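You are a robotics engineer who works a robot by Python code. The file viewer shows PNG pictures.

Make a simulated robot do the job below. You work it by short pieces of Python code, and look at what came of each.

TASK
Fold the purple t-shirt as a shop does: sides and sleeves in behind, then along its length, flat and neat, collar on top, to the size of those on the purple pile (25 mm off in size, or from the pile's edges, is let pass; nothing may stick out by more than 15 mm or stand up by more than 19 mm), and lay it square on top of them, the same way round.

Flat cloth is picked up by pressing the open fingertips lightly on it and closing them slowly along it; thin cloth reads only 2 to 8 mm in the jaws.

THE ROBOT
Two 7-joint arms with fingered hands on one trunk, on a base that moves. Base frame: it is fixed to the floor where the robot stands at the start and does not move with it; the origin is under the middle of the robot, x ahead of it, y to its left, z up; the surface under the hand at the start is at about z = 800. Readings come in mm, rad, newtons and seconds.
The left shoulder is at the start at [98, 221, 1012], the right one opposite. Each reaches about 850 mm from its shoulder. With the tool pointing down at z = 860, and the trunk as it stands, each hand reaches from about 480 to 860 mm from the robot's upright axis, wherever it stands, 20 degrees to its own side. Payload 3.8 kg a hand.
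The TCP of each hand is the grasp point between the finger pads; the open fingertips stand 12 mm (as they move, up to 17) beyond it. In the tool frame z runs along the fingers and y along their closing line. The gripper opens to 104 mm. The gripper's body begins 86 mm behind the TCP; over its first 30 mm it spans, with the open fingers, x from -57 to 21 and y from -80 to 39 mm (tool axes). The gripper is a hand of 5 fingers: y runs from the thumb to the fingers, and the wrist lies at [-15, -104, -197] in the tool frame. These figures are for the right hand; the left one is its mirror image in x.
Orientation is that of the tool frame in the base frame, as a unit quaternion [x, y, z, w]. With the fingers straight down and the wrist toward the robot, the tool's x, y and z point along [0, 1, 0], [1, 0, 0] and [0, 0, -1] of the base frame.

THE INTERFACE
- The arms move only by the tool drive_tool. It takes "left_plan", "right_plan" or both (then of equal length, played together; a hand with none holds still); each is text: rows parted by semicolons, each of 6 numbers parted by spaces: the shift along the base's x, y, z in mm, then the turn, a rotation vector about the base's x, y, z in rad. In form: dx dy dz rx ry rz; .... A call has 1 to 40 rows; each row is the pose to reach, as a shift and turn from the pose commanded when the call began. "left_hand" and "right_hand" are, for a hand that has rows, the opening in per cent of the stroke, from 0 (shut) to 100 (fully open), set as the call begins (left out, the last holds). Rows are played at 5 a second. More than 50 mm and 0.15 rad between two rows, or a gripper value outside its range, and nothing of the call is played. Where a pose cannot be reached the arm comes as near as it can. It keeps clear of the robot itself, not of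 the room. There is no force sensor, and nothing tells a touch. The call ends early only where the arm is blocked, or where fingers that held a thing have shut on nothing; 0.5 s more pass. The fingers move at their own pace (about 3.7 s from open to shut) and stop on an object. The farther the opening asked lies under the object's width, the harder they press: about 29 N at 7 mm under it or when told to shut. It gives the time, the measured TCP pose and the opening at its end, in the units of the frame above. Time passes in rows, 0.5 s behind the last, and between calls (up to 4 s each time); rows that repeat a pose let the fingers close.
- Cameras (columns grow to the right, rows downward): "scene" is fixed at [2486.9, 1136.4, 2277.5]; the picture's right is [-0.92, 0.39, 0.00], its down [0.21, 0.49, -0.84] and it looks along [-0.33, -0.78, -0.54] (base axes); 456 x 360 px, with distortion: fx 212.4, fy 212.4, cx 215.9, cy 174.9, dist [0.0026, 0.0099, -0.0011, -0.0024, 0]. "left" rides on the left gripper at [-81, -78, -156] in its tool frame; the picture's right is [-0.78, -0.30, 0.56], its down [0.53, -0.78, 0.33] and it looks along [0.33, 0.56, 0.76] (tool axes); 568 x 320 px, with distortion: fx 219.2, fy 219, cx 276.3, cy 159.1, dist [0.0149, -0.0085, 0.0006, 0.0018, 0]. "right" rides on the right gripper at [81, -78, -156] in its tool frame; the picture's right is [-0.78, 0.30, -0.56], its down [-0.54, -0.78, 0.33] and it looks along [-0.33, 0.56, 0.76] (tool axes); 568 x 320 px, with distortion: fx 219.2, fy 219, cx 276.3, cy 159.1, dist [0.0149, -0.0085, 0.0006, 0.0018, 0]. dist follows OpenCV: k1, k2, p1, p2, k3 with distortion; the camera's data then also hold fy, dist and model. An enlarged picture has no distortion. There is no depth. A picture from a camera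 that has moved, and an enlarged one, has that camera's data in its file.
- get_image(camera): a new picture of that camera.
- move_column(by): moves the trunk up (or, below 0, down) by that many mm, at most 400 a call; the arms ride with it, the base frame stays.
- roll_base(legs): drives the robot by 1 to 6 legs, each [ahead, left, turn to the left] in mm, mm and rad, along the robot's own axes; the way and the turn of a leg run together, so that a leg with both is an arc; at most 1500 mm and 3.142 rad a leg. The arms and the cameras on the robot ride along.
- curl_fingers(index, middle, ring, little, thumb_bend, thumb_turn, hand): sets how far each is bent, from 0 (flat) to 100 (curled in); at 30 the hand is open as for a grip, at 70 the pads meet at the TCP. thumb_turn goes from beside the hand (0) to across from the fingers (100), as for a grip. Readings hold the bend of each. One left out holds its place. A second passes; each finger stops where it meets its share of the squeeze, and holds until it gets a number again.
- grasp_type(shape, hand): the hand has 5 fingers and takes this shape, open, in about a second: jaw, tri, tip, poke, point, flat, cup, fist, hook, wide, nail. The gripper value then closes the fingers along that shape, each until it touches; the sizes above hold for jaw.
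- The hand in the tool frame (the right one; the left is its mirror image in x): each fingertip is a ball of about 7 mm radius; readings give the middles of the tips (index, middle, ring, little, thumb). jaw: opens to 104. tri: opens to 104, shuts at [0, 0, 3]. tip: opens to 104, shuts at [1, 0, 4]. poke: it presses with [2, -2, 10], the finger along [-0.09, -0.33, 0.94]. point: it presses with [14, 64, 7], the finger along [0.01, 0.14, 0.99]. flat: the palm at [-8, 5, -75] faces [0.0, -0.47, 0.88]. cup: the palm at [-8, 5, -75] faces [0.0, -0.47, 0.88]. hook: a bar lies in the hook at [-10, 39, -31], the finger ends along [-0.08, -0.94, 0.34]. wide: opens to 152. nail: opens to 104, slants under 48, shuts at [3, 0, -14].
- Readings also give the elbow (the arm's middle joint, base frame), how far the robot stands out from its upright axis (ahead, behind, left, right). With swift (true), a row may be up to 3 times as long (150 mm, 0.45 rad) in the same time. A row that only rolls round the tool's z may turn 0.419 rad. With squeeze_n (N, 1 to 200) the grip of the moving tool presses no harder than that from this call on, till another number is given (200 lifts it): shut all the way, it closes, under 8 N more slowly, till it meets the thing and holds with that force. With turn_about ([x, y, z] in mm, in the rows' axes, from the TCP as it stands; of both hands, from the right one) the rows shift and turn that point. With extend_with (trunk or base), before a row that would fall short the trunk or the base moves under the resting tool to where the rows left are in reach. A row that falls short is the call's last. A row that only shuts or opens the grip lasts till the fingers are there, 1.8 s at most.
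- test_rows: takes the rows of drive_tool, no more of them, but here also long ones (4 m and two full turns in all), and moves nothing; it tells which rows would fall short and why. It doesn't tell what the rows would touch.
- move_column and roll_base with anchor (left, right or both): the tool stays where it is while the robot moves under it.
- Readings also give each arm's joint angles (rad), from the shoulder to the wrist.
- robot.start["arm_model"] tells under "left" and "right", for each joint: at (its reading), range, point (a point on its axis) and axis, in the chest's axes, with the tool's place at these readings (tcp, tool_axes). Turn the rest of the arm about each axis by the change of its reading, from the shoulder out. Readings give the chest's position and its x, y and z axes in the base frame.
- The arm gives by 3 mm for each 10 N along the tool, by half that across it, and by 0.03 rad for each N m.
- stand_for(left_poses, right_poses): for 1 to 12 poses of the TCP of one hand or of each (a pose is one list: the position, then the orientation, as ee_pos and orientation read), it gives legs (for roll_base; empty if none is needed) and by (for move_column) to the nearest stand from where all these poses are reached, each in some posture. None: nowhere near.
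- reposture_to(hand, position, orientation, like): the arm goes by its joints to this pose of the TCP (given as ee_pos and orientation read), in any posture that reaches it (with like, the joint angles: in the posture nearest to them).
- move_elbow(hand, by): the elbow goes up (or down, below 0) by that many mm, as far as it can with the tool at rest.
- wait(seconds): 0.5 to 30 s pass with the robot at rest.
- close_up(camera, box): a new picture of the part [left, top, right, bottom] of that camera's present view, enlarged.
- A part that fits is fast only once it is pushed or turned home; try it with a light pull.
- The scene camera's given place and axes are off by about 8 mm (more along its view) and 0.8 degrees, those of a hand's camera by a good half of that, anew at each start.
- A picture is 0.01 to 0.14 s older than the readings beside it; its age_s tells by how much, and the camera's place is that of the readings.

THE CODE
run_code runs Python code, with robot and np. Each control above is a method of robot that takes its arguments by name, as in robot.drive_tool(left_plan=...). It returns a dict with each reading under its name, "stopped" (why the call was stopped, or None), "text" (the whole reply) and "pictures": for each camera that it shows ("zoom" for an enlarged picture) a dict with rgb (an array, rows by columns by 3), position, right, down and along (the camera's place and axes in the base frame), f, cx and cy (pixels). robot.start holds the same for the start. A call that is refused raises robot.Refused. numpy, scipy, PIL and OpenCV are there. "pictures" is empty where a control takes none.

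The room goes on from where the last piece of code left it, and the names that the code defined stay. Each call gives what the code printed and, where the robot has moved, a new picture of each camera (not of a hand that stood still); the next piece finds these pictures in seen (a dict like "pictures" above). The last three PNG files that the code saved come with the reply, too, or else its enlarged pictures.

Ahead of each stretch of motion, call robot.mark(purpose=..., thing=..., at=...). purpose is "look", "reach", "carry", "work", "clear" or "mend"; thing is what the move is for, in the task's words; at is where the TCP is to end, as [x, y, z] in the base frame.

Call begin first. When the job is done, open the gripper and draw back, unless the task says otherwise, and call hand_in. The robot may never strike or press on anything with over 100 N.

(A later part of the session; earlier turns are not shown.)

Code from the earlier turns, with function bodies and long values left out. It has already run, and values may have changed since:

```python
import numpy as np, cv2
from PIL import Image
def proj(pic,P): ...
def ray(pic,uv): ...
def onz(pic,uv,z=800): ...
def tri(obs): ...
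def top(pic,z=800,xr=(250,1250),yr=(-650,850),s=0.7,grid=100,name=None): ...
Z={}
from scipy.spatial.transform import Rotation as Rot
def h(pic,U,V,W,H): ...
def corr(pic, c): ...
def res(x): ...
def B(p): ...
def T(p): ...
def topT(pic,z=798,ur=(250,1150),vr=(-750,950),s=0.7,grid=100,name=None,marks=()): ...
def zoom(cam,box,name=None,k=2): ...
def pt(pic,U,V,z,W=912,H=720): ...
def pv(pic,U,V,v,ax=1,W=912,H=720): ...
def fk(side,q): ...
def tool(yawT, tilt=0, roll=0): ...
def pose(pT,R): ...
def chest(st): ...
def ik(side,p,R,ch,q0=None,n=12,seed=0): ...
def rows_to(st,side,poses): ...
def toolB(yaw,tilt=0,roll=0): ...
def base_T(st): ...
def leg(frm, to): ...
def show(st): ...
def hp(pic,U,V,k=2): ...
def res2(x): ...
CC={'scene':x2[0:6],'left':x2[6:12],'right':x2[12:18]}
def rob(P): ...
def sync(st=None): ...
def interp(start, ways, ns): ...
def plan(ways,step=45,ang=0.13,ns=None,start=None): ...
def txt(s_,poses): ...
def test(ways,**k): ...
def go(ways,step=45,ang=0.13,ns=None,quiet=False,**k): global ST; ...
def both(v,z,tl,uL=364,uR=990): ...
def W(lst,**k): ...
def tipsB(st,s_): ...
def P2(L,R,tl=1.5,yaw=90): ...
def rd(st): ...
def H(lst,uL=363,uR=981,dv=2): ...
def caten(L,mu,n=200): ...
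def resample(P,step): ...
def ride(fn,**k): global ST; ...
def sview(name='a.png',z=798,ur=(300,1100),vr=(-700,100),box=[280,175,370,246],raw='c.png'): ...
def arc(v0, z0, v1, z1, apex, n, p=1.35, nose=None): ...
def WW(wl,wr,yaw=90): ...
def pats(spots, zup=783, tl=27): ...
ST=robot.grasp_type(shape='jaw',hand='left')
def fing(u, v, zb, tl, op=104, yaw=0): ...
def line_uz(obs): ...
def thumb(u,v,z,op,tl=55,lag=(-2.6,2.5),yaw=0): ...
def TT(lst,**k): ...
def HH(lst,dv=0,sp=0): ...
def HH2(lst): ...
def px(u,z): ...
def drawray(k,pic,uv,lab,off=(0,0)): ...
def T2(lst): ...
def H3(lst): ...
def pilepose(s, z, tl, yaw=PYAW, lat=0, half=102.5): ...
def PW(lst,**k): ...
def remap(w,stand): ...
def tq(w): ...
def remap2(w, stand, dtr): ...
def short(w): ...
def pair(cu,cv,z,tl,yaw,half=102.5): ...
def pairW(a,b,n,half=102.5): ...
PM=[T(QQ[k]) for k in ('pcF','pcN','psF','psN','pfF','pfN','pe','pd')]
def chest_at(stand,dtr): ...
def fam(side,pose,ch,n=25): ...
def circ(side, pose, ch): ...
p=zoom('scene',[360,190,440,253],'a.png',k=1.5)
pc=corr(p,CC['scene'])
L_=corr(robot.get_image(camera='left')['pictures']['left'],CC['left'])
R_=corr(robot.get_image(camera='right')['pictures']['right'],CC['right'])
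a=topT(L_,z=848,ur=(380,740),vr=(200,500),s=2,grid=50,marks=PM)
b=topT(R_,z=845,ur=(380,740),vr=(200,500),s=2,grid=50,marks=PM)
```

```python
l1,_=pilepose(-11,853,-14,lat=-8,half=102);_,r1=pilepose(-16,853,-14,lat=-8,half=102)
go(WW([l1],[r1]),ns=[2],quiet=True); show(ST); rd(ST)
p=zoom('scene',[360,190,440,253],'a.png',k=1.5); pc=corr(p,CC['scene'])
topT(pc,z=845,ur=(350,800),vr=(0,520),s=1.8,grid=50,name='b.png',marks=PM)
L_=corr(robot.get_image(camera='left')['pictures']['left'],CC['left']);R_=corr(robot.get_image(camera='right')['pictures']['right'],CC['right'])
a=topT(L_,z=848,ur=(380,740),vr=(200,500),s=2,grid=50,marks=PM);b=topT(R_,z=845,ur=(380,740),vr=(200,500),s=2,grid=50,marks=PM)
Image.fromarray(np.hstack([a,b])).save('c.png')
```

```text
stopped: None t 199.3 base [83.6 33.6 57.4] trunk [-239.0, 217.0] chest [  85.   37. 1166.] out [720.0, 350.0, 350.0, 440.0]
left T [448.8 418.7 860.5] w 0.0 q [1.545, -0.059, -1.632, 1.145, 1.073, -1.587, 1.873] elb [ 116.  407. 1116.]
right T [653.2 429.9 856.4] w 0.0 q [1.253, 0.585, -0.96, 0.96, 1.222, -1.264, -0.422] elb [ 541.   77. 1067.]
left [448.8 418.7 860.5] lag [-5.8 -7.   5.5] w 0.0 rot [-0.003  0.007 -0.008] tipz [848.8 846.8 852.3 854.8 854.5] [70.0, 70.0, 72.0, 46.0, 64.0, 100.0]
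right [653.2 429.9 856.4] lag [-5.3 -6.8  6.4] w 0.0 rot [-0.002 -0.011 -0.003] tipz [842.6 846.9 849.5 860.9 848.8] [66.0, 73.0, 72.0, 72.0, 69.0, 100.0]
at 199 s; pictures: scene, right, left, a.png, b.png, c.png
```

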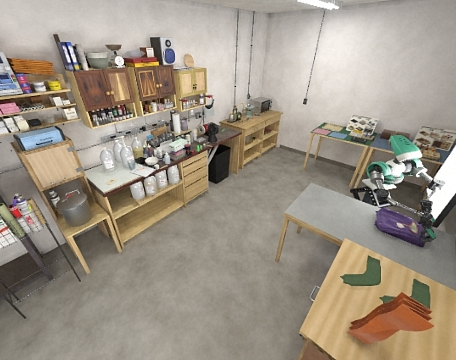

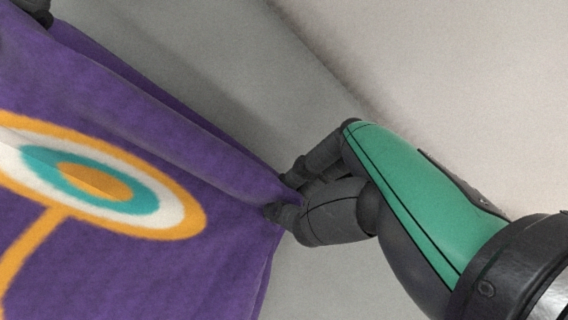

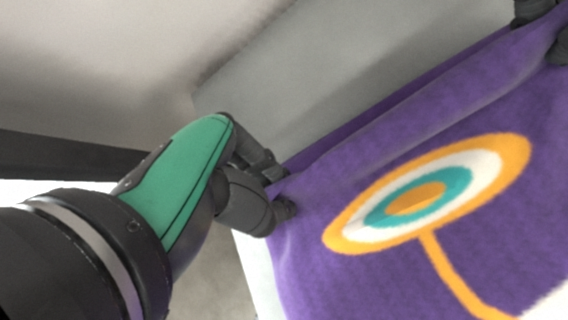

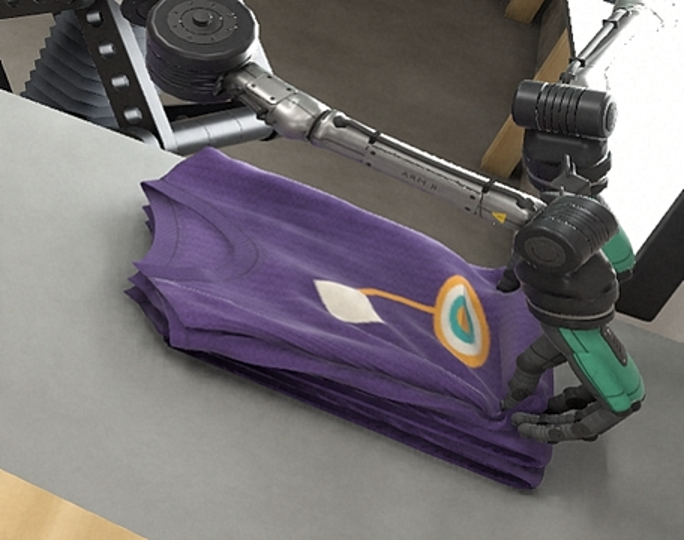

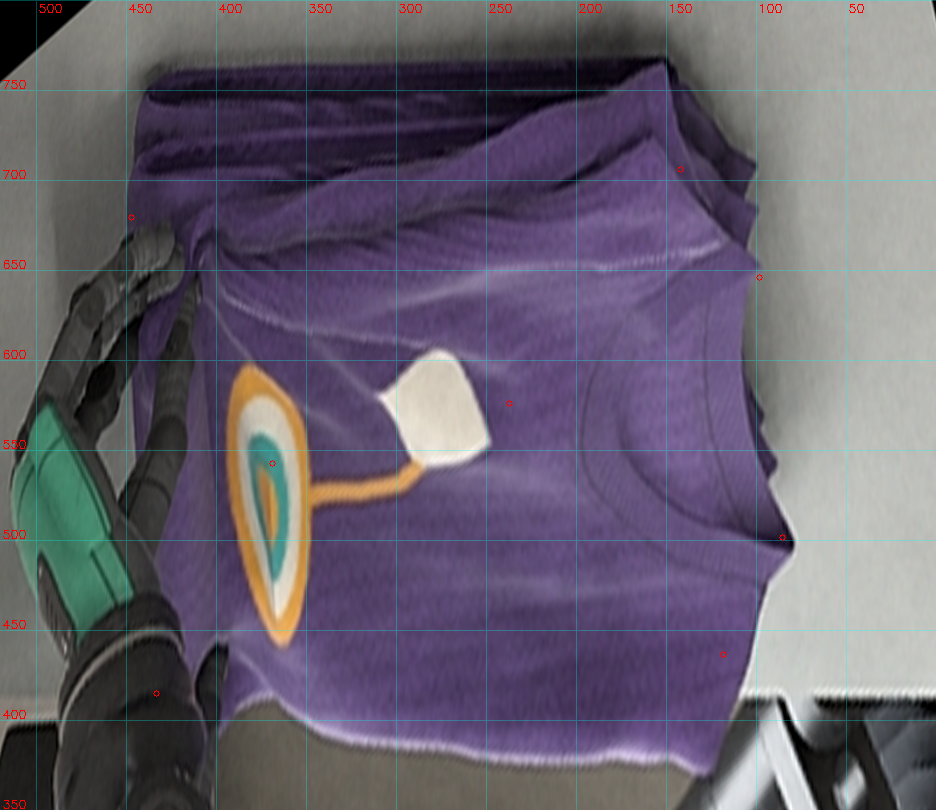

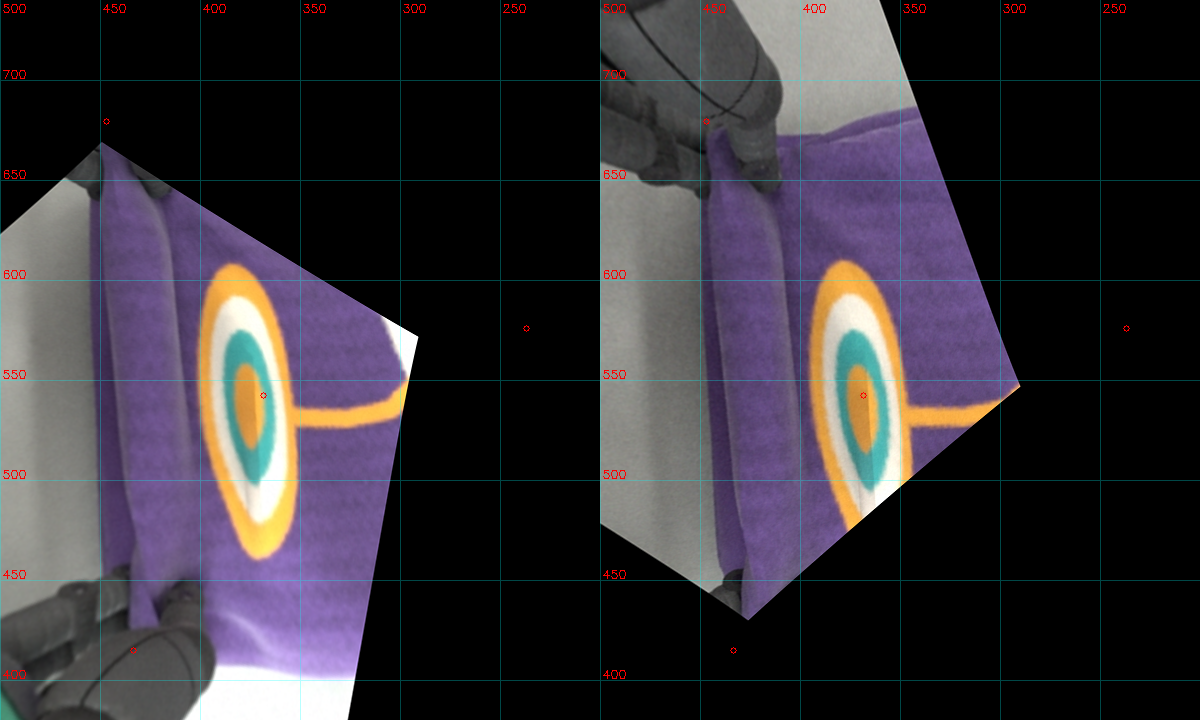

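```python
w2=PW([(14,857,-5),(14,900,-3)],lat=-8,half=102)
w3=PW([(-90,945,-4)],lat=-4,half=125);w4=PW([(-275,950,-5)],lat=0,half=170)
ww={k:w2[k]+w3[k]+w4[k] for k in w2}
print(short(ww))
for e in ww['left']: print(circ('left',e,chest(ST))[:2])
robot.mark(purpose='clear',thing='the folded purple t-shirt',at=B(w2['right'][-1][0]).round(0).tolist())
go(WW([l1],[r1]),ns=[4],left_hand=28,right_hand=28,quiet=True); rd(ST)
go(ww,step=[12,22,40,45],quiet=True); show(ST); rd(ST)
p=zoom('scene',[360,190,440,253],'a.png',k=1.5); pc=corr(p,CC['scene'])
topT(pc,z=845,ur=(350,800),vr=(0,520),s=1.8,grid=50,name='b.png',marks=PM)
L_=corr(robot.get_image(camera='left')['pictures']['left'],CC['left']);R_=corr(robot.get_image(camera='right')['pictures']['right'],CC['right'])
a=topT(L_,z=848,ur=(360,760),vr=(50,500),s=1.6,grid=50,marks=PM);b=topT(R_,z=845,ur=(360,760),vr=(50,500),s=1.6,grid=50,marks=PM)
Image.fromarray(np.hstack([a,b])).save('c.png')
```

```text
left row 4 (row 4: joint 2, 6 at its end; short by 10.0 mm and 0.0 rad
(np.float64(560.5282031742287), np.float64(398.83005660882503))
(np.float64(553.3626350423866), np.float64(402.5675879697976))
(np.float64(509.7921204288636), np.float64(395.7449503851594))
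(np.float64(486.2903708449891), np.float64(322.7036289298562))
left [449.6 419.  857.4] lag [-5.  -6.7  2.4] w 19.2 rot [-0.     0.007 -0.018] tipz [841.5 842.1 847.2 858.6 851.2] [60.0, 62.0, 65.0, 65.0, 64.0, 100.0]
right [654.8 430.  852.9] lag [-3.6 -6.7  2.9] w 29.9 rot [ 0.    -0.011 -0.001] tipz [836.4 836.9 841.1 852.4 848.2] [58.0, 59.0, 59.0, 59.0, 58.0, 100.0]
!! t: 205.3
left_ee_pos: [293.2, 310.9, 953.9]
left_orientation: [-0.247, 0.968, -0.043, 0.009]
left_width: 29.9
left_shape: jaw
left_bend: [58.0, 59.0, 59.0, 59.0, 58.0, 100.0]
left_fingertips: [[-5.6, 22.0, 4.6], [11.0, 22.0, 4.4], [28.4, 22.1, 0.2], [42.2, 24.4, -11.5], [-0.3, -22.3, 2.4]]
left_joint angles: [1.74, -0.412, -1.593, 1.571, 1.318, -2.012, 2.56]
left_elbow: [28.0, 373.9, 1172.0]
left hand out of reach, approached as far as the arm can: row 13 (row 13: joint 2, 6 at its end (1 is at the shoulder); short by 11.0 mm and 0.0 rad)
right_ee_pos: [594.5, 467.9, 950.3]
right_orientation: [-0.251, 0.967, -0.04, 0.014]
right_width: 29.9
right_shape: jaw
right_bend: [58.0, 59.0, 59.0, 59.0, 58.0, 100.0]
right_fingertips: [[5.8, 21.7, 4.3], [-11.0, 22.2, 3.8], [-26.6, 21.7, -0.2], [-42.8, 23.9, -12.2], [0.5, -23.3, 3.5]]
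right_joint angles: [0.831, 1.52, -0.684, 1.562, 1.878, -1.141, -0.705]
right_elbow: [579.8, 76.2, 1151.1]
left joints allow a turn about the tool's z of: [4.189, 0.0]
right joints allow a turn about the tool's z of: [2.094, -1.222]
trunk travel left (down, up): [-239.0, 217.0]
robot x, y, heading: [61.9, 65.4, 1.432]
stands out: [540.0, 350.0, 350.0, 580.0]
chest position: [61.9, 71.5, 1166.1]
chest axes: [[0.1411, 0.9819, -0.1264], [-0.9898, 0.1422, -0.0002], [0.0178, 0.1252, 0.992]]
stopped: None t 205.3 base [83.5 33.7 57.4] trunk [-239.0, 217.0] chest [  86.   39. 1166.] out [540.0, 350.0, 350.0, 580.0]
left T [396.  160.6 953.9] w 29.9 q [1.74, -0.412, -1.593, 1.571, 1.318, -2.012, 2.56] elb [ 181.  328. 1172.]
right T [735.3 178.  950.3] w 29.9 q [0.831, 1.52, -0.684, 1.562, 1.878, -1.141, -0.705] elb [ 559. -172. 1151.]
left [396.  160.6 953.9] lag [0. 0. 0.] w 29.9 rot [0. 0. 0.] tipz [940.4 940.6 944.9 956.4 946.5] [58.0, 59.0, 59.0, 59.0, 58.0, 100.0]
right [735.3 178.  950.3] lag [0. 0. 0.] w 29.9 rot [0. 0. 0.] tipz [937.1 937.7 941.9 953.7 941.8] [58.0, 59.0, 59.0, 59.0, 58.0, 100.0]
at 205 s; pictures: scene, right, left, a.png, b.png, c.png
```

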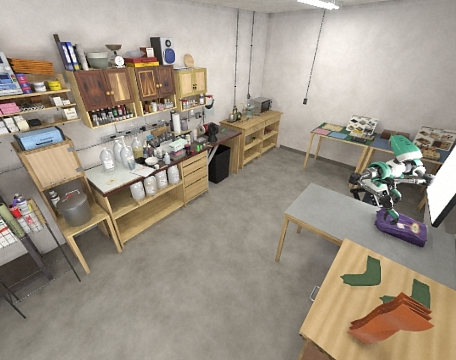

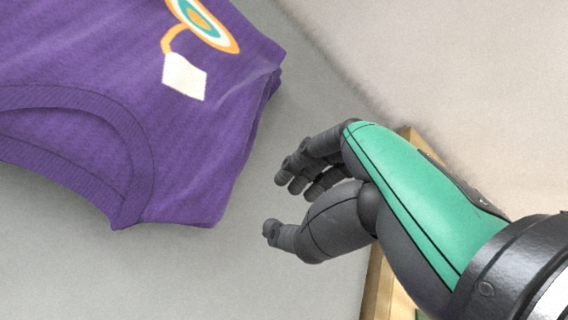

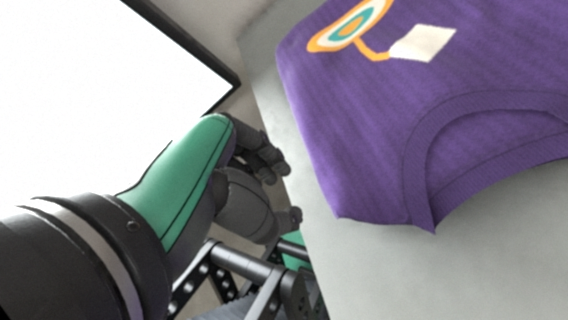

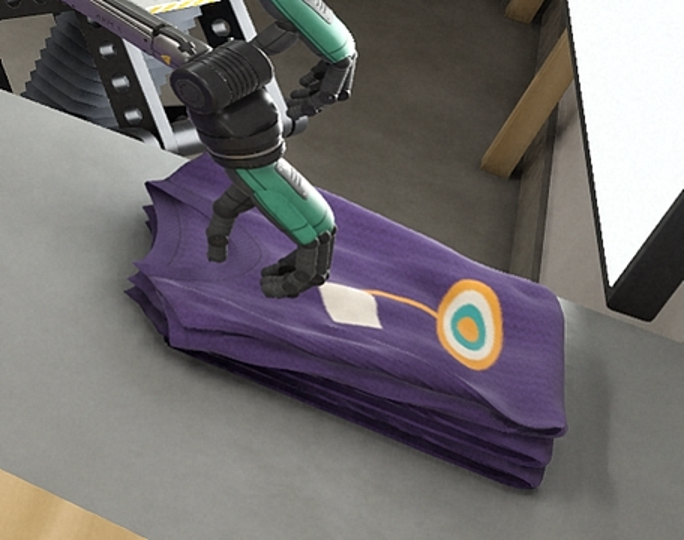

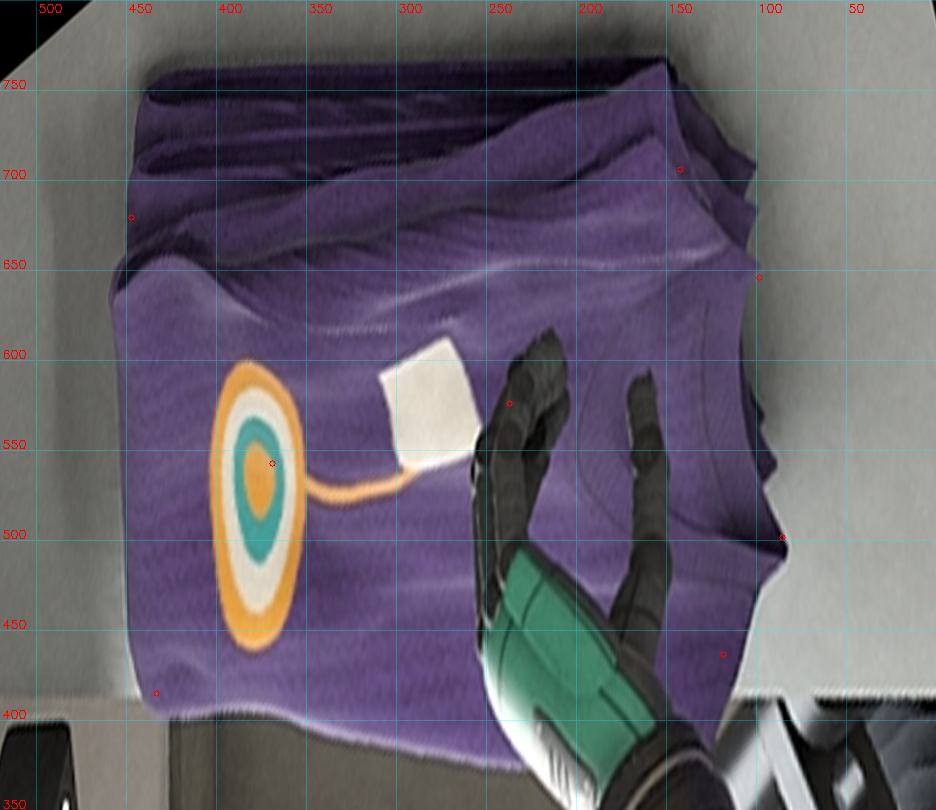

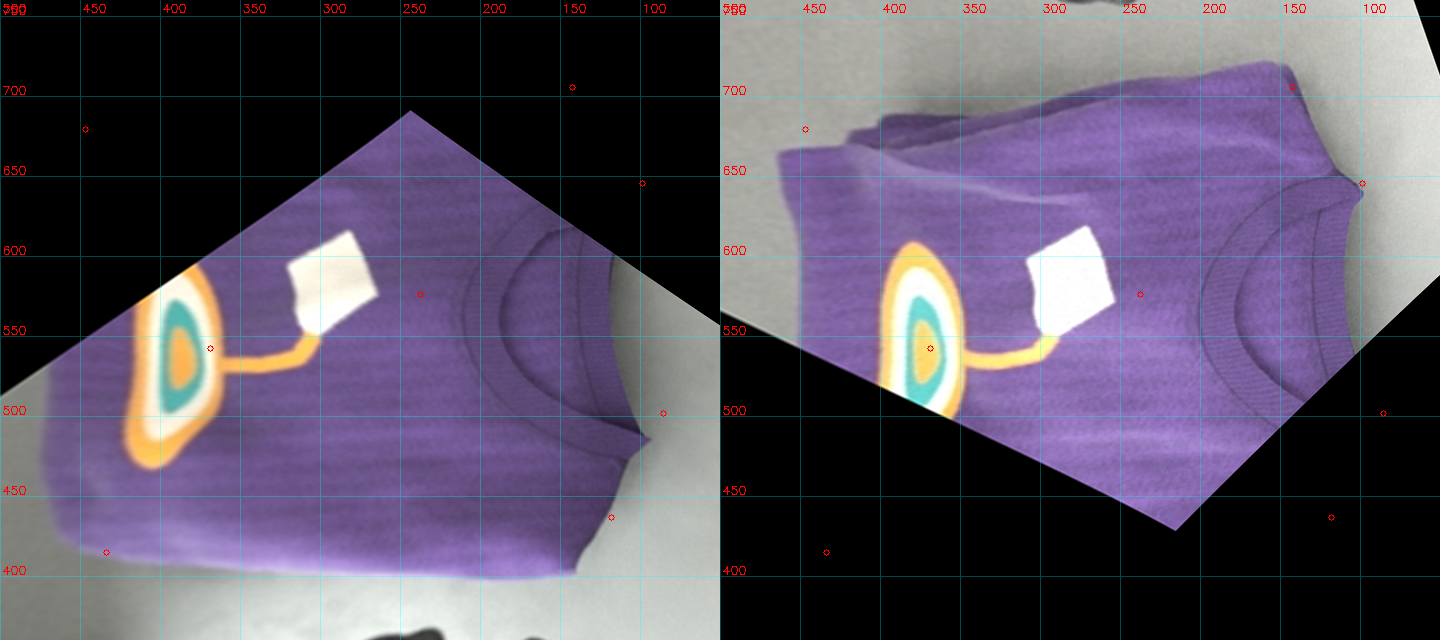

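```python
zl=corr(zoom('left',[240,0,568,260],'a.png',k=2),CC['left']);zr=corr(zoom('right',[0,0,328,260],'b.png',k=2),CC['right'])
zs=corr(zoom('scene',[368,200,432,251],'c.png',k=2),CC['scene'])
print(zl['rgb'].shape,zs['rgb'].shape,T(zl['position']),T(zr['position']),T(zs['position']))
```

```text
(319, 568, 3) (360, 456, 3) [ 478.6688   99.8926 1121.551 ] [ 653.7503  105.8146 1107.0078] [2715.607   -19.3078 2266.1564]
at 205 s; pictures: a.png, b.png, c.png
```

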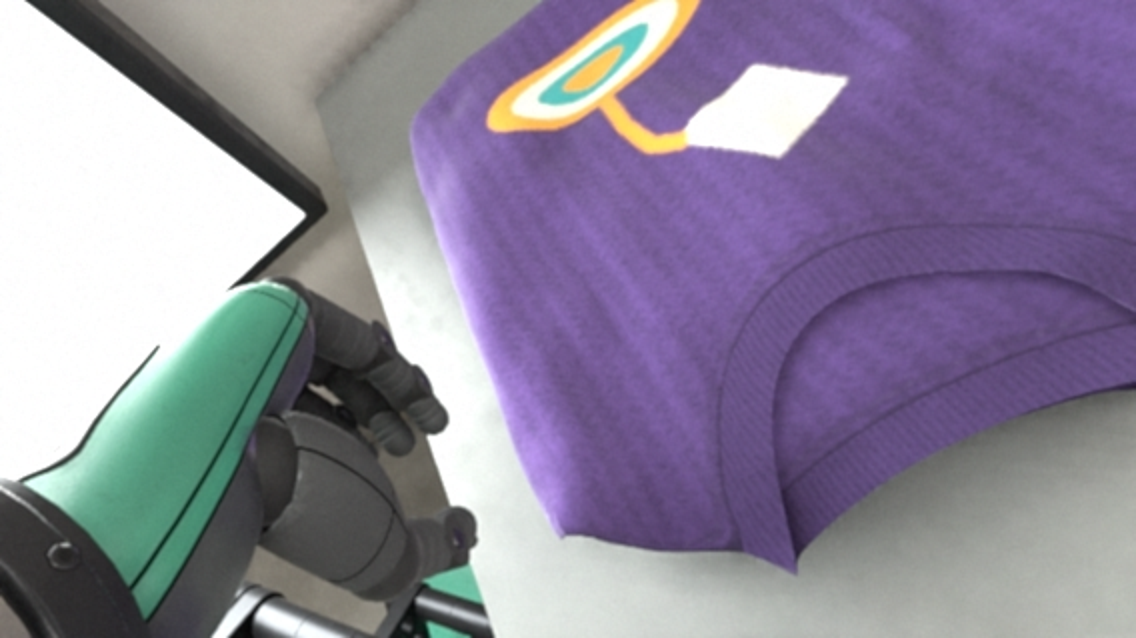

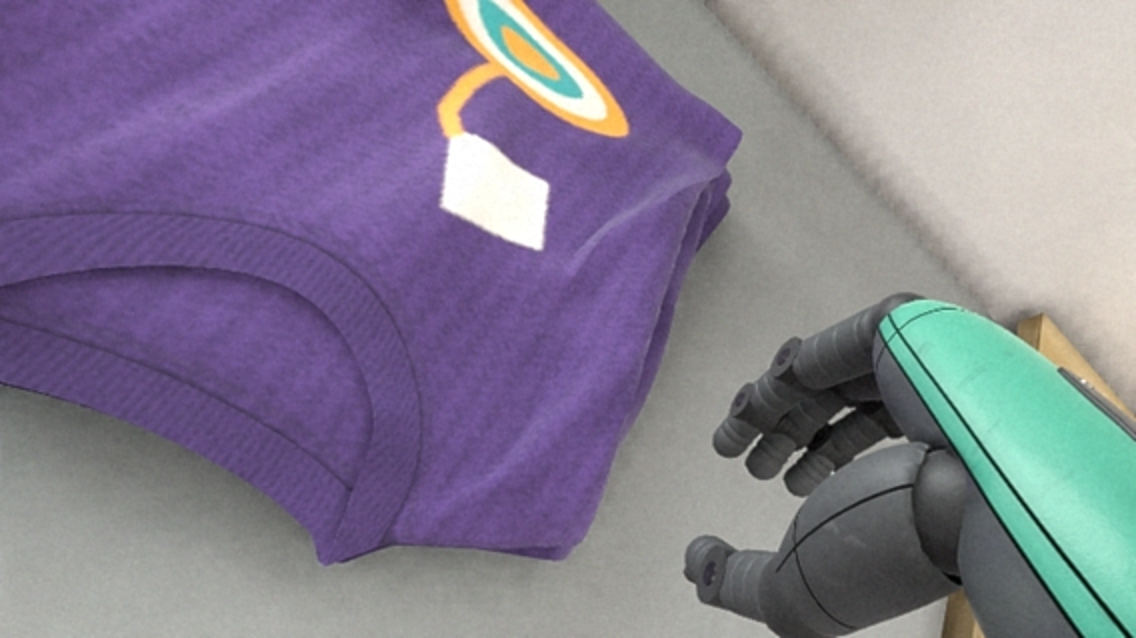

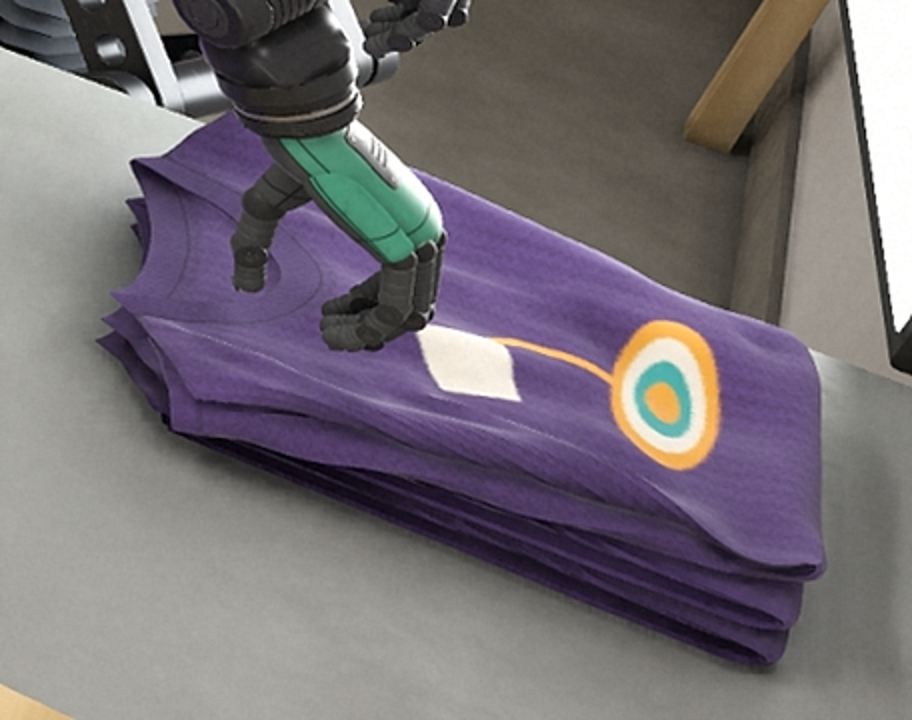

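```python
def t3(n,*o):
    P,e=tri([(p_,hp(0,*uv)) for p_,uv in o]); print(n,T(P).round(0),np.round(e,1)); return T(P)
t3('near collar tip',(zl,(796,573)),(zs,(131,162)))
t3('near shoulder',(zl,(564,537)),(zs,(236,108)))
t3('far collar tip',(zr,(326,565)),(zs,(111,294)))
t3('far shoulder',(zr,(583,545)),(zs,(198,400)))
t3('far hem',(zr,(563,560)),(zs,(174,429)))
t3('far nose',(zr,(741,133)),(zs,(818,565)))
t3('near nose',(zl,(412,130)),(zs,(812,350)))
t3('print c',(zl,(592,68)),(zr,(530,52)),(zs,(662,402)))
t3('print c lr',(zl,(592,68)),(zr,(530,52)))
t3('sq far-collar',(zl,(848,77)),(zr,(542,249)),(zs,(441,392)))
t3('sq far-nose',(zl,(756,65)),(zr,(548,182)),(zs,(521,401)))
t3('sq near-collar',(zl,(780,157)),(zr,(442,207)))
t3('print near',(zl,(489,124)),(zs,(672,321)))
t3('print far',(zr,(627,133)),(zs,(676,469)))
for n,uv,z in [('p2 near tip',(126,200),828),('p1 near tip',(131,225),812),('p2 far tip',(103,321),828),('p1 far tip',(97,341),812),('p1 nose',(775,660),800),('p2 nose',(790,625),820)]:
    print(n,T(onz(zs,hp(0,*uv),z)).round(0))
print(PM)
```

```text
near collar tip [486.  89. 839.] [4.7 4.7]
near shoulder [409. 132. 864.] [5.8 5.8]
far collar tip [640.  99. 836.] [0.9 0.9]
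far shoulder [725. 157. 843.] [1.9 1.9]
far hem [727. 152. 816.] [3.4 3.4]
far nose [663. 449. 859.] [3.4 3.4]
near nose [421. 444. 852.] [1.9 1.9]
print c [538. 378. 848.] [7.4 5.3 2.3]
print c lr [537. 385. 843.] [6.1 6.1]
sq far-collar [618. 275. 847.] [6.9 3.9 3.2]
sq far-nose [596. 312. 848.] [5.8 4.2 1.9]
sq near-collar [574. 255. 852.] [4.9 4.9]
print near [472. 373. 870.] [5.7 5.7]
print far [607. 384. 847.] [4. 4.]
p2 near tip [516.  90. 828.]
p1 near tip [519.  99. 812.]
p2 far tip [662. 102. 828.]
p1 far tip [663. 104. 812.]
p1 nose [681. 457. 800.]
p2 nose [670. 455. 820.]
[array([645.8346,  98.5878, 817.552 ]), array([501.7651,  85.6209, 816.4854]), array([705.9184, 142.2364, 828.7436]), array([436.5987, 118.1573, 827.547 ]), array([679.56  , 446.973 , 833.9832]), array([414.7949, 433.5636, 828.0476]), array([542.6319, 368.668 , 826.4543]), array([576.0724, 237.2129, 832.949 ])]
at 205 s; pictures: none, as the robot has not moved
```

```python
import os
G=dict(globals())
for k,v in G.items():
    if isinstance(v,dict) and 'rgb' in v: print(k,v['rgb'].shape,T(v['position']).round(0),end=' ; ')
    elif isinstance(v,dict) and any(isinstance(x,dict) and 'rgb' in x for x in v.values()): print(k,list(v.keys()),end=' ; ')
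    elif isinstance(v,np.ndarray) and v.ndim==3: print(k,v.shape,end=' ; ')
print();print([ (f,os.path.getmtime(f)) for f in os.listdir('.') if f.endswith('.png')])
print([k for k in G if not k.startswith('_')])
```

```text
seen ['scene', 'right', 'left'] ; S0 ['scene', 'right', 'left'] ; zs (360, 456, 3) [2716.  -19. 2266.] ; Z ['pile', 'shirt', 'wide', 'L1', 'L2', 'R1', 'base', 'Lp', 'Rl', 'r6', 'l6', 's6', 'r7', 'l7', 's8', 'r8', 'l8', 's9', 's9b', 'r9', 'l9', 's10', 's10b', 's10c', 's11', 's12', 'l13', 'r13', 'l14', 'r14', 's14', 's15', 's16', 's16b', 'l16', 'r16', 's17', 'l17', 'r17', 's18', 's18b', 'l18', 'r18', 's19', 'l19', 'r19', 'l20', 'r20', 's20', 'l21', 'r21', 's21', 'pan', 's22', 'l22', 'r22', 'l23', 'r23', 's23'] ; a (640, 720, 3) ; b (640, 720, 3) ; zp (360, 456, 3) [2728.  -12. 2275.] ; zl (319, 568, 3) [ 479.  100. 1122.] ; sp (360, 456, 3) [2728.  -12. 2275.] ; zc (360, 456, 3) [2716.  -19. 2266.] ; zb (360, 456, 3) [2716.  -19. 2266.] ; p (360, 456, 3) [2734.   -2. 2278.] ; S1 ['scene', 'right', 'left'] ; rl (319, 568, 3) [ 235. -715. 1181.] ; S2 ['scene', 'right', 'left'] ; S3 ['scene', 'right', 'left'] ; im (638, 1136, 3) ; pc (360, 456, 3) [2716.  -19. 2266.] ; rr (319, 568, 3) [ 158. -466.  831.] ; S4 ['scene', 'right', 'left'] ; S5 ['scene', 'right', 'left'] ; zz (360, 456, 3) [2716.  -19. 2266.] ; S7 ['scene', 'right', 'left'] ; l7 (319, 568, 3) [ 453. -377. 1064.] ; s6 (360, 456, 3) [2716.  -19. 2266.] ; r7 (319, 568, 3) [ 774. -313. 1052.] ; l6 (319, 568, 3) [ 440. -772. 1012.] ; r6 (319, 568, 3) [ 896. -765. 1004.] ; s9 (360, 456, 3) [2716.  -19. 2266.] ; sb (360, 456, 3) [2716.  -19. 2266.] ; r9 (319, 568, 3) [ 778. -664. 1013.] ; l9 (319, 568, 3) [ 461. -595. 1018.] ; S13 ['scene', 'right', 'left'] ; la (319, 568, 3) [ 187. -413.  850.] ;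 ra (319, 568, 3) [ 188. -463.  840.] ; l13 (319, 568, 3) [ 137. -407.  995.] ; r13 (319, 568, 3) [ 147. -470.  989.] ; S14 ['scene', 'right', 'left'] ; l14 (319, 568, 3) [ 147. -413.  835.] ; r14 (319, 568, 3) [ 150. -464.  826.] ; S19 ['scene', 'right', 'left'] ; S20 ['scene', 'right', 'left'] ; l21 (319, 568, 3) [  87. -391.  912.] ; r21 (319, 568, 3) [  92. -440.  902.] ; s21 (360, 456, 3) [2716.  -19. 2266.] ; l20 (320, 568, 3) [ 366. -392. 1079.] ; r20 (320, 568, 3) [ 365. -443. 1064.] ; pn (360, 456, 3) [2716.  -19. 2266.] ; q (360, 456, 3) [2734.   -2. 2278.] ; pl_ (319, 568, 3) [ 524.  374. 1039.] ; pr_ (319, 568, 3) [ 563.  378. 1023.] ; L_ (320, 568, 3) [ 479.  100. 1122.] ; R_ (320, 568, 3) [ 654.  106. 1107.] ; zr (319, 568, 3) [ 654.  106. 1107.] ; 
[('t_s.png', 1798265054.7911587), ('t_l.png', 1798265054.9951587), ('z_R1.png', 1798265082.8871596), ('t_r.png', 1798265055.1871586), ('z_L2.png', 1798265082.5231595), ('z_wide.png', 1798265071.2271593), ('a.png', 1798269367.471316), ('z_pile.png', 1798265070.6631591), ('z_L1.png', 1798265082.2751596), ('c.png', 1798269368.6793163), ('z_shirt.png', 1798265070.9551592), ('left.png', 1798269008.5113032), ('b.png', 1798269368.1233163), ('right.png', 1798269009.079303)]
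['robot', 'np', 'seen', 'cv2', 'Image', 'k', 'v', 'r', 'z', 'proj', 'ray', 'onz', 'tri', 'top', 'S0', 'zs', 'Z', 'least_squares', 'Rot', 'h', 'sc', 'l1', 'r1', 'obs', 'corr', 'names', 'res', 'x0', 's', 'x', 'CC', 'PP', 'a', 'b', 'nm', 'uv', 'TH', 'EU', 'EV', 'EZ', 'RT', 'B', 'T', 'topT', 'zp', 'zl', 'P', 'e', 'time', 'zoom', 'c', 'd', 'sp', 'zc', 'pt', 'pv', 'U', 'V', 'zb', 'AM', 'fk', 'R0', 'tool', 'pose', 's_', 'p', 'R', 'pts', 'tl', 'ST', 'chest', 'ik', 'rows_to', 'toolB', 'X', 'Rr', 'base_T', 'leg', 'show', 'L1', 'S1', 'hp', 'OBS', 'F', 'fn', 'P0', 'n1', 'res2', 'x2', 'QQ', 'rl', 'bx', 'by', 'bh', 'rob', 'L2', 'L3', 'Slerp', 'CMD', 'sync', 'interp', 'plan', 'txt', 'test', 'go', 'S2', 'both', 'W', 'dz', 'S3', 'tipsB', 'im', 'pc', 'col', 'rr', 'sol', 'P_', 'S4', 'P2', 'S5', 'rd', 'H', 'c0', 'm0', 'zz', 'u', 'path', 'caten', 'resample', 'hh', 'vv', 'zz_', 'LAY', 'lay', 'pre', 'w', 'rest', 'ride', 'S7', 'l7', 's6', 'r7', 'l6', 'r6', 'o', 'sview', 'arc', 'n', 'aB', 'aA', 'w2', 'wl', 'wr', 'WW', 's9', 'sb', 'r9', 'l9', 'Rf', 'pats', 'w1', 'bu', 'bv', 'bh_', 'Lg', 'S13', 'fing', 'vL', 'vR', 'la', 'ra', 'l13', 'r13', 'line_uz', 'S14', 'l14', 'r14', 'off', 'thumb', 'dR', 'TT', 'ops', 'zs_', 'HH', 'HH2', 'S19', 'S20', 'S21', 'l21', 'r21', 's21', 'l20', 'r20', 'ims', 'px', 'cols', 'cnt', 'drawray', 'zt', 'vL2', 'vR2', 'T2', 'f', 'H3', 'PC', 'PYAW', 'pilepose', 'PW', 'remap', 'tq', 'first', 'second', 'st_', 'pn', 'remap2', 'short', 'A_', 'B_', 'dtr', 'AB', 's0', 'FIN', 'pair', 'pairW', 'ax', 'tgt', 'dl', 'a0', 'a1', 'PRE', 'rel', 'i', 'PM', 'inspect', 'q', 'chest_at', 'fam', 'ch', 'circ', 'stand', 'L', 'pl_', 'pr_', 'L_', 'R_', 'w3', 'w4', 'ww', 'zr', 't3', 'os']
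at 205 s; pictures: none, as the robot has not moved
```

```python
def mont(keys,name,cols=3,wh=(456,360)):
    ims=[]
    for k_ in keys:
        im_=cv2.resize(np.ascontiguousarray(Z[k_]['rgb']),wh);cv2.putText(im_,k_,(5,20),0,0.7,(255,0,0),2);ims.append(im_)
    while len(ims)%cols: ims.append(np.zeros_like(ims[0]))
    Image.fromarray(np.vstack([np.hstack(ims[i:i+cols]) for i in range(0,len(ims),cols)])).save(name)
mont(['shirt','s6','s8','s9','s9b','s10','s10b','s10c','s11'],'a.png')
mont(['s12','s14','s15','s16','s16b','s17','s18','s18b','s19'],'b.png')
mont(['s20','s21','s22','s23','pile','pan'],'c.png')
```

```text
at 205 s; pictures: a.png, b.png, c.png
```

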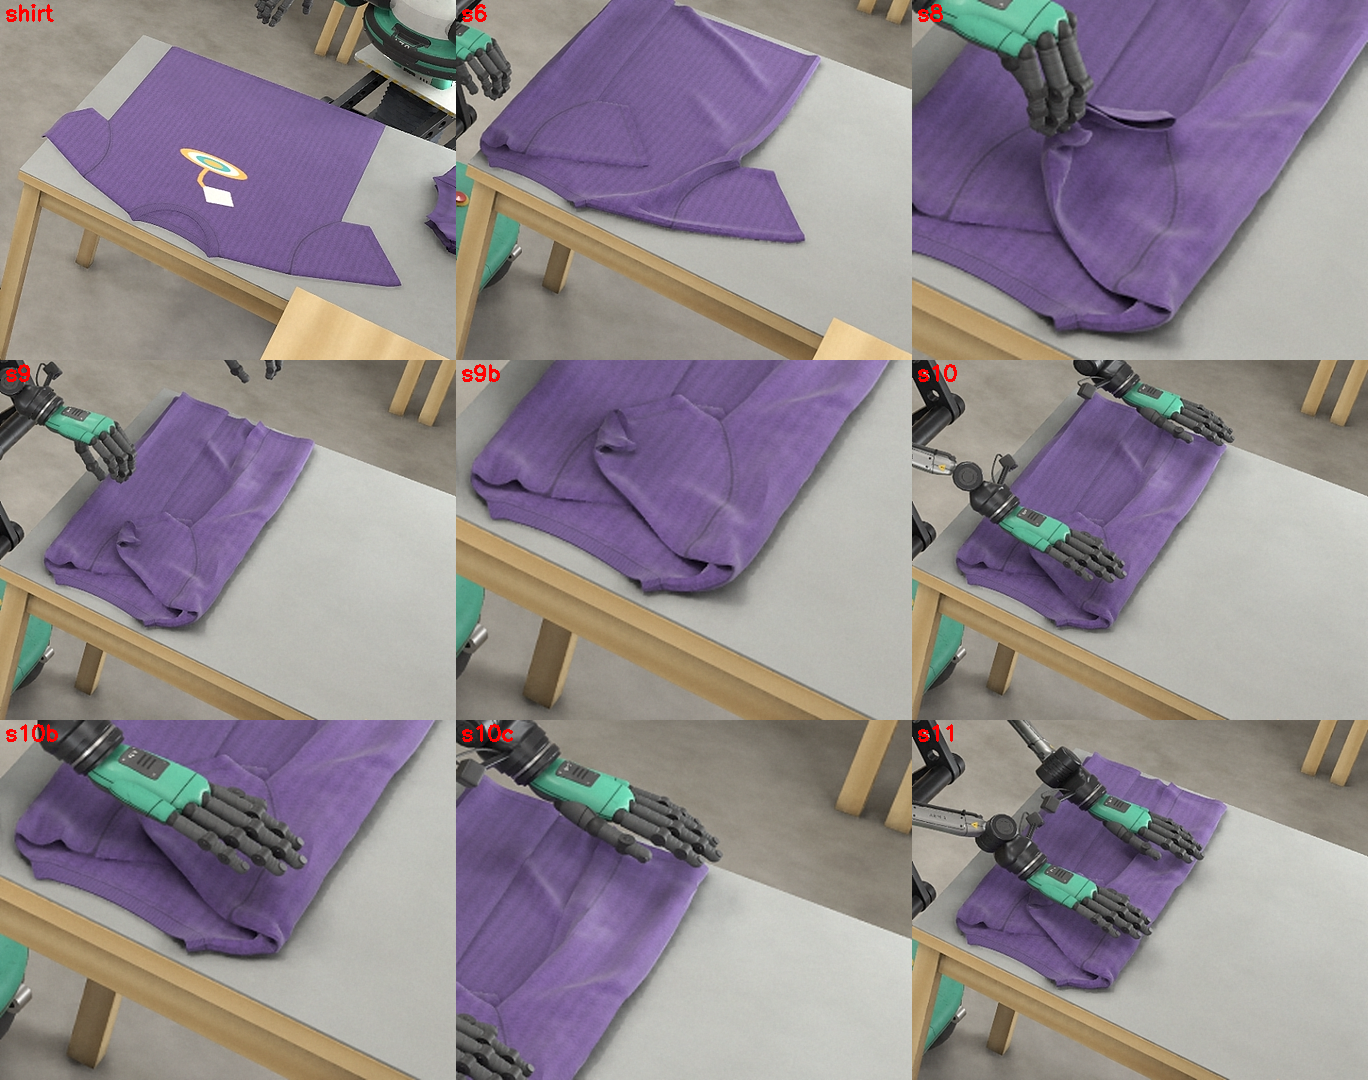

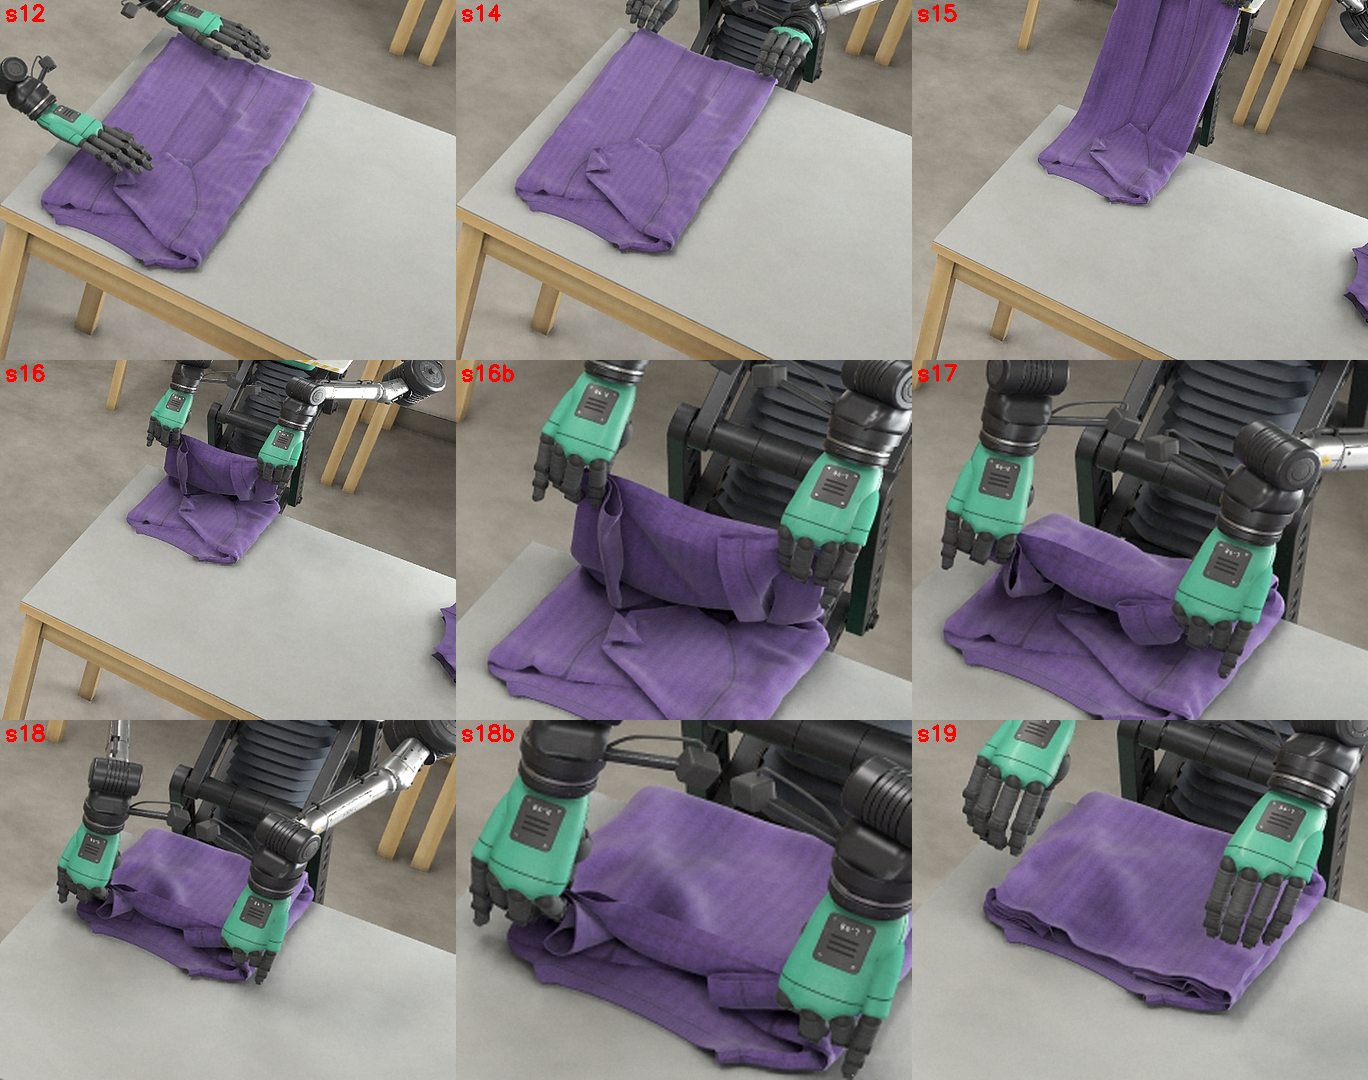

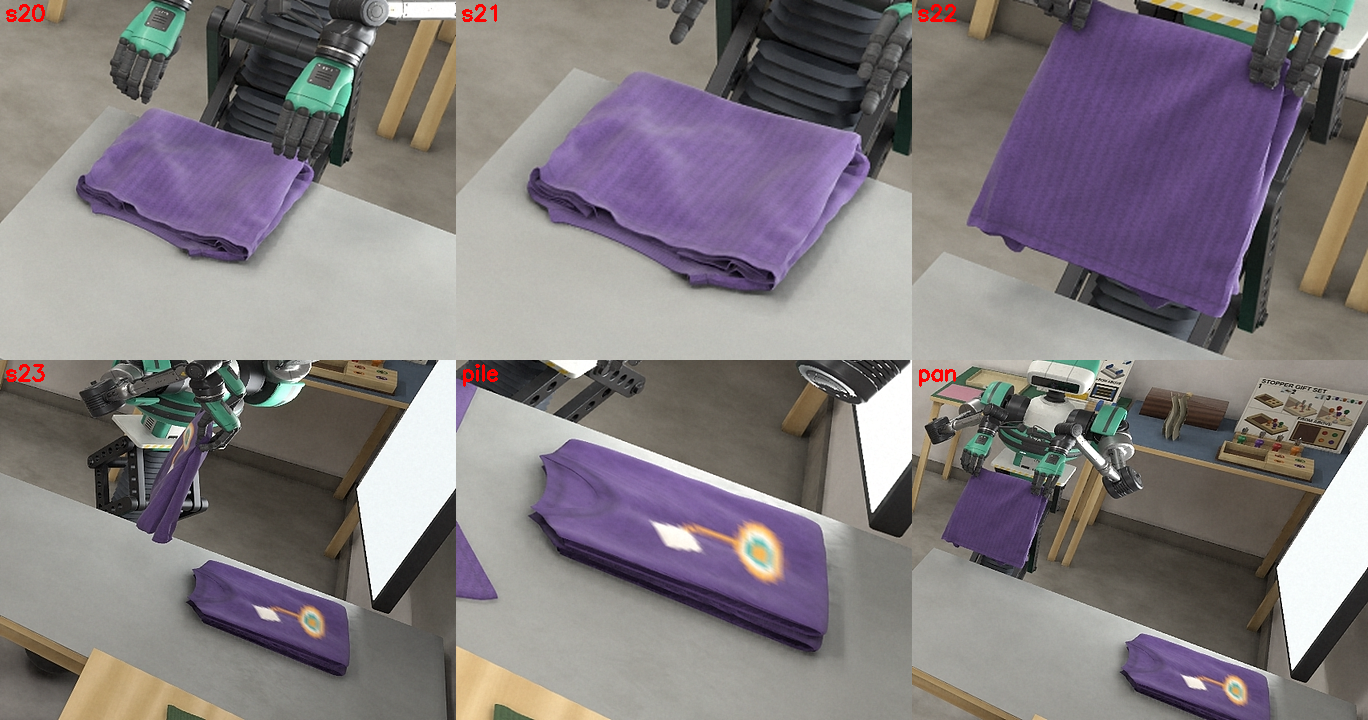

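```python
print(T(Rot.from_quat(ST['left_orientation']).as_matrix()[:,1]))
for yl,tl_ in [(65,40),(75,40),(85,40),(70,50)]:
  for stand,dtr in [(base_T(ST),0),((82,0,50),0),((82,-40,50),30),((82,-90,50),30),((82,-140,50),30)]:
    a_=np.radians(yl);dl=np.array([np.cos(a_),np.sin(a_)]);ar=np.radians(100);dr=np.array([np.cos(ar),np.sin(ar)])
    pL=np.array([445,135.]);pR=np.array([692,155.])
    w=WW([(*(pL-90*dl),885,tl_,yl),(*pL,858,tl_,yl),(pL[0]+60,pL[1],858,tl_,yl)],[(*(pR-90*dr),875,tl_,100),(*pR,848,tl_,100),(*pR,848,tl_,100)])
    print(yl,tl_,np.round(stand),dtr,short(remap2(w,stand,dtr)))
```

```text
[-0.0702  0.9937 -0.0877]
65 40 [84. 34. 57.] 0 left row 1, 2, 3 (row 1: joint 2, 6 at its end; short by 127.0 mm and 
65 40 [82  0 50] 0 left row 1, 2, 3 (row 1: joint 2, 6 at its end; short by 75.0 mm and 0
65 40 [ 82 -40  50] 30 left row 1, 2, 3 (row 1: joint 2, 6 at its end; short by 38.0 mm and 0
65 40 [ 82 -90  50] 30 left row 1, 2 (row 1: joint 2, 6 at its end; short by 61.0 mm and 0.82
65 40 [  82 -140   50] 30 left row 1 (row 1: joint 2, 6 at its end; short by 78.0 mm and 0.628 r
75 40 [84. 34. 57.] 0 left row 1, 2, 3 (row 1: joint 2, 6 at its end; short by 134.0 mm and 
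75 40 [82  0 50] 0 left row 1, 2, 3 (row 1: joint 2, 6 at its end; short by 79.0 mm and 0
75 40 [ 82 -40  50] 30 left row 1, 2, 3 (row 1: joint 2, 6 at its end; short by 40.0 mm and 0
75 40 [ 82 -90  50] 30 left row 1, 2, 3 (row 1: joint 2, 6 at its end; short by 60.0 mm and 0
75 40 [  82 -140   50] 30 left row 1, 2 (row 1: joint 2, 6 at its end; short by 95.0 mm and 0.75
85 40 [84. 34. 57.] 0 left row 1, 2, 3 (row 1: joint 2, 6 at its end; short by 140.0 mm and 
85 40 [82  0 50] 0 left row 1, 2, 3 (row 1: joint 2, 6 at its end; short by 85.0 mm and 0
85 40 [ 82 -40  50] 30 left row 1, 2, 3 (row 1: joint 2, 6 at its end; short by 46.0 mm and 0
85 40 [ 82 -90  50] 30 left row 1, 2, 3 (row 1: joint 2, 6 at its end; short by 63.0 mm and 0
85 40 [  82 -140   50] 30 left row 1, 2, 3 (row 1: joint 2, 6 at its end; short by 101.0 mm and 
70 50 [84. 34. 57.] 0 left row 1, 2, 3 (row 1: joint 2, 6 at its end; short by 131.0 mm and 
70 50 [82  0 50] 0 left row 1, 2, 3 (row 1: joint 2, 6 at its end; short by 77.0 mm and 0
70 50 [ 82 -40  50] 30 left row 1, 2, 3 (row 1: joint 2, 6 at its end; short by 39.0 mm and 0
70 50 [ 82 -90  50] 30 left row 1, 2, 3 (row 1: joint 2, 6 at its end; short by 62.0 mm and 0
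70 50 [  82 -140   50] 30 left row 1, 2, 3 (row 1: joint 2, 6 at its end; short by 101.0 mm and
at 205 s; pictures: scene
```

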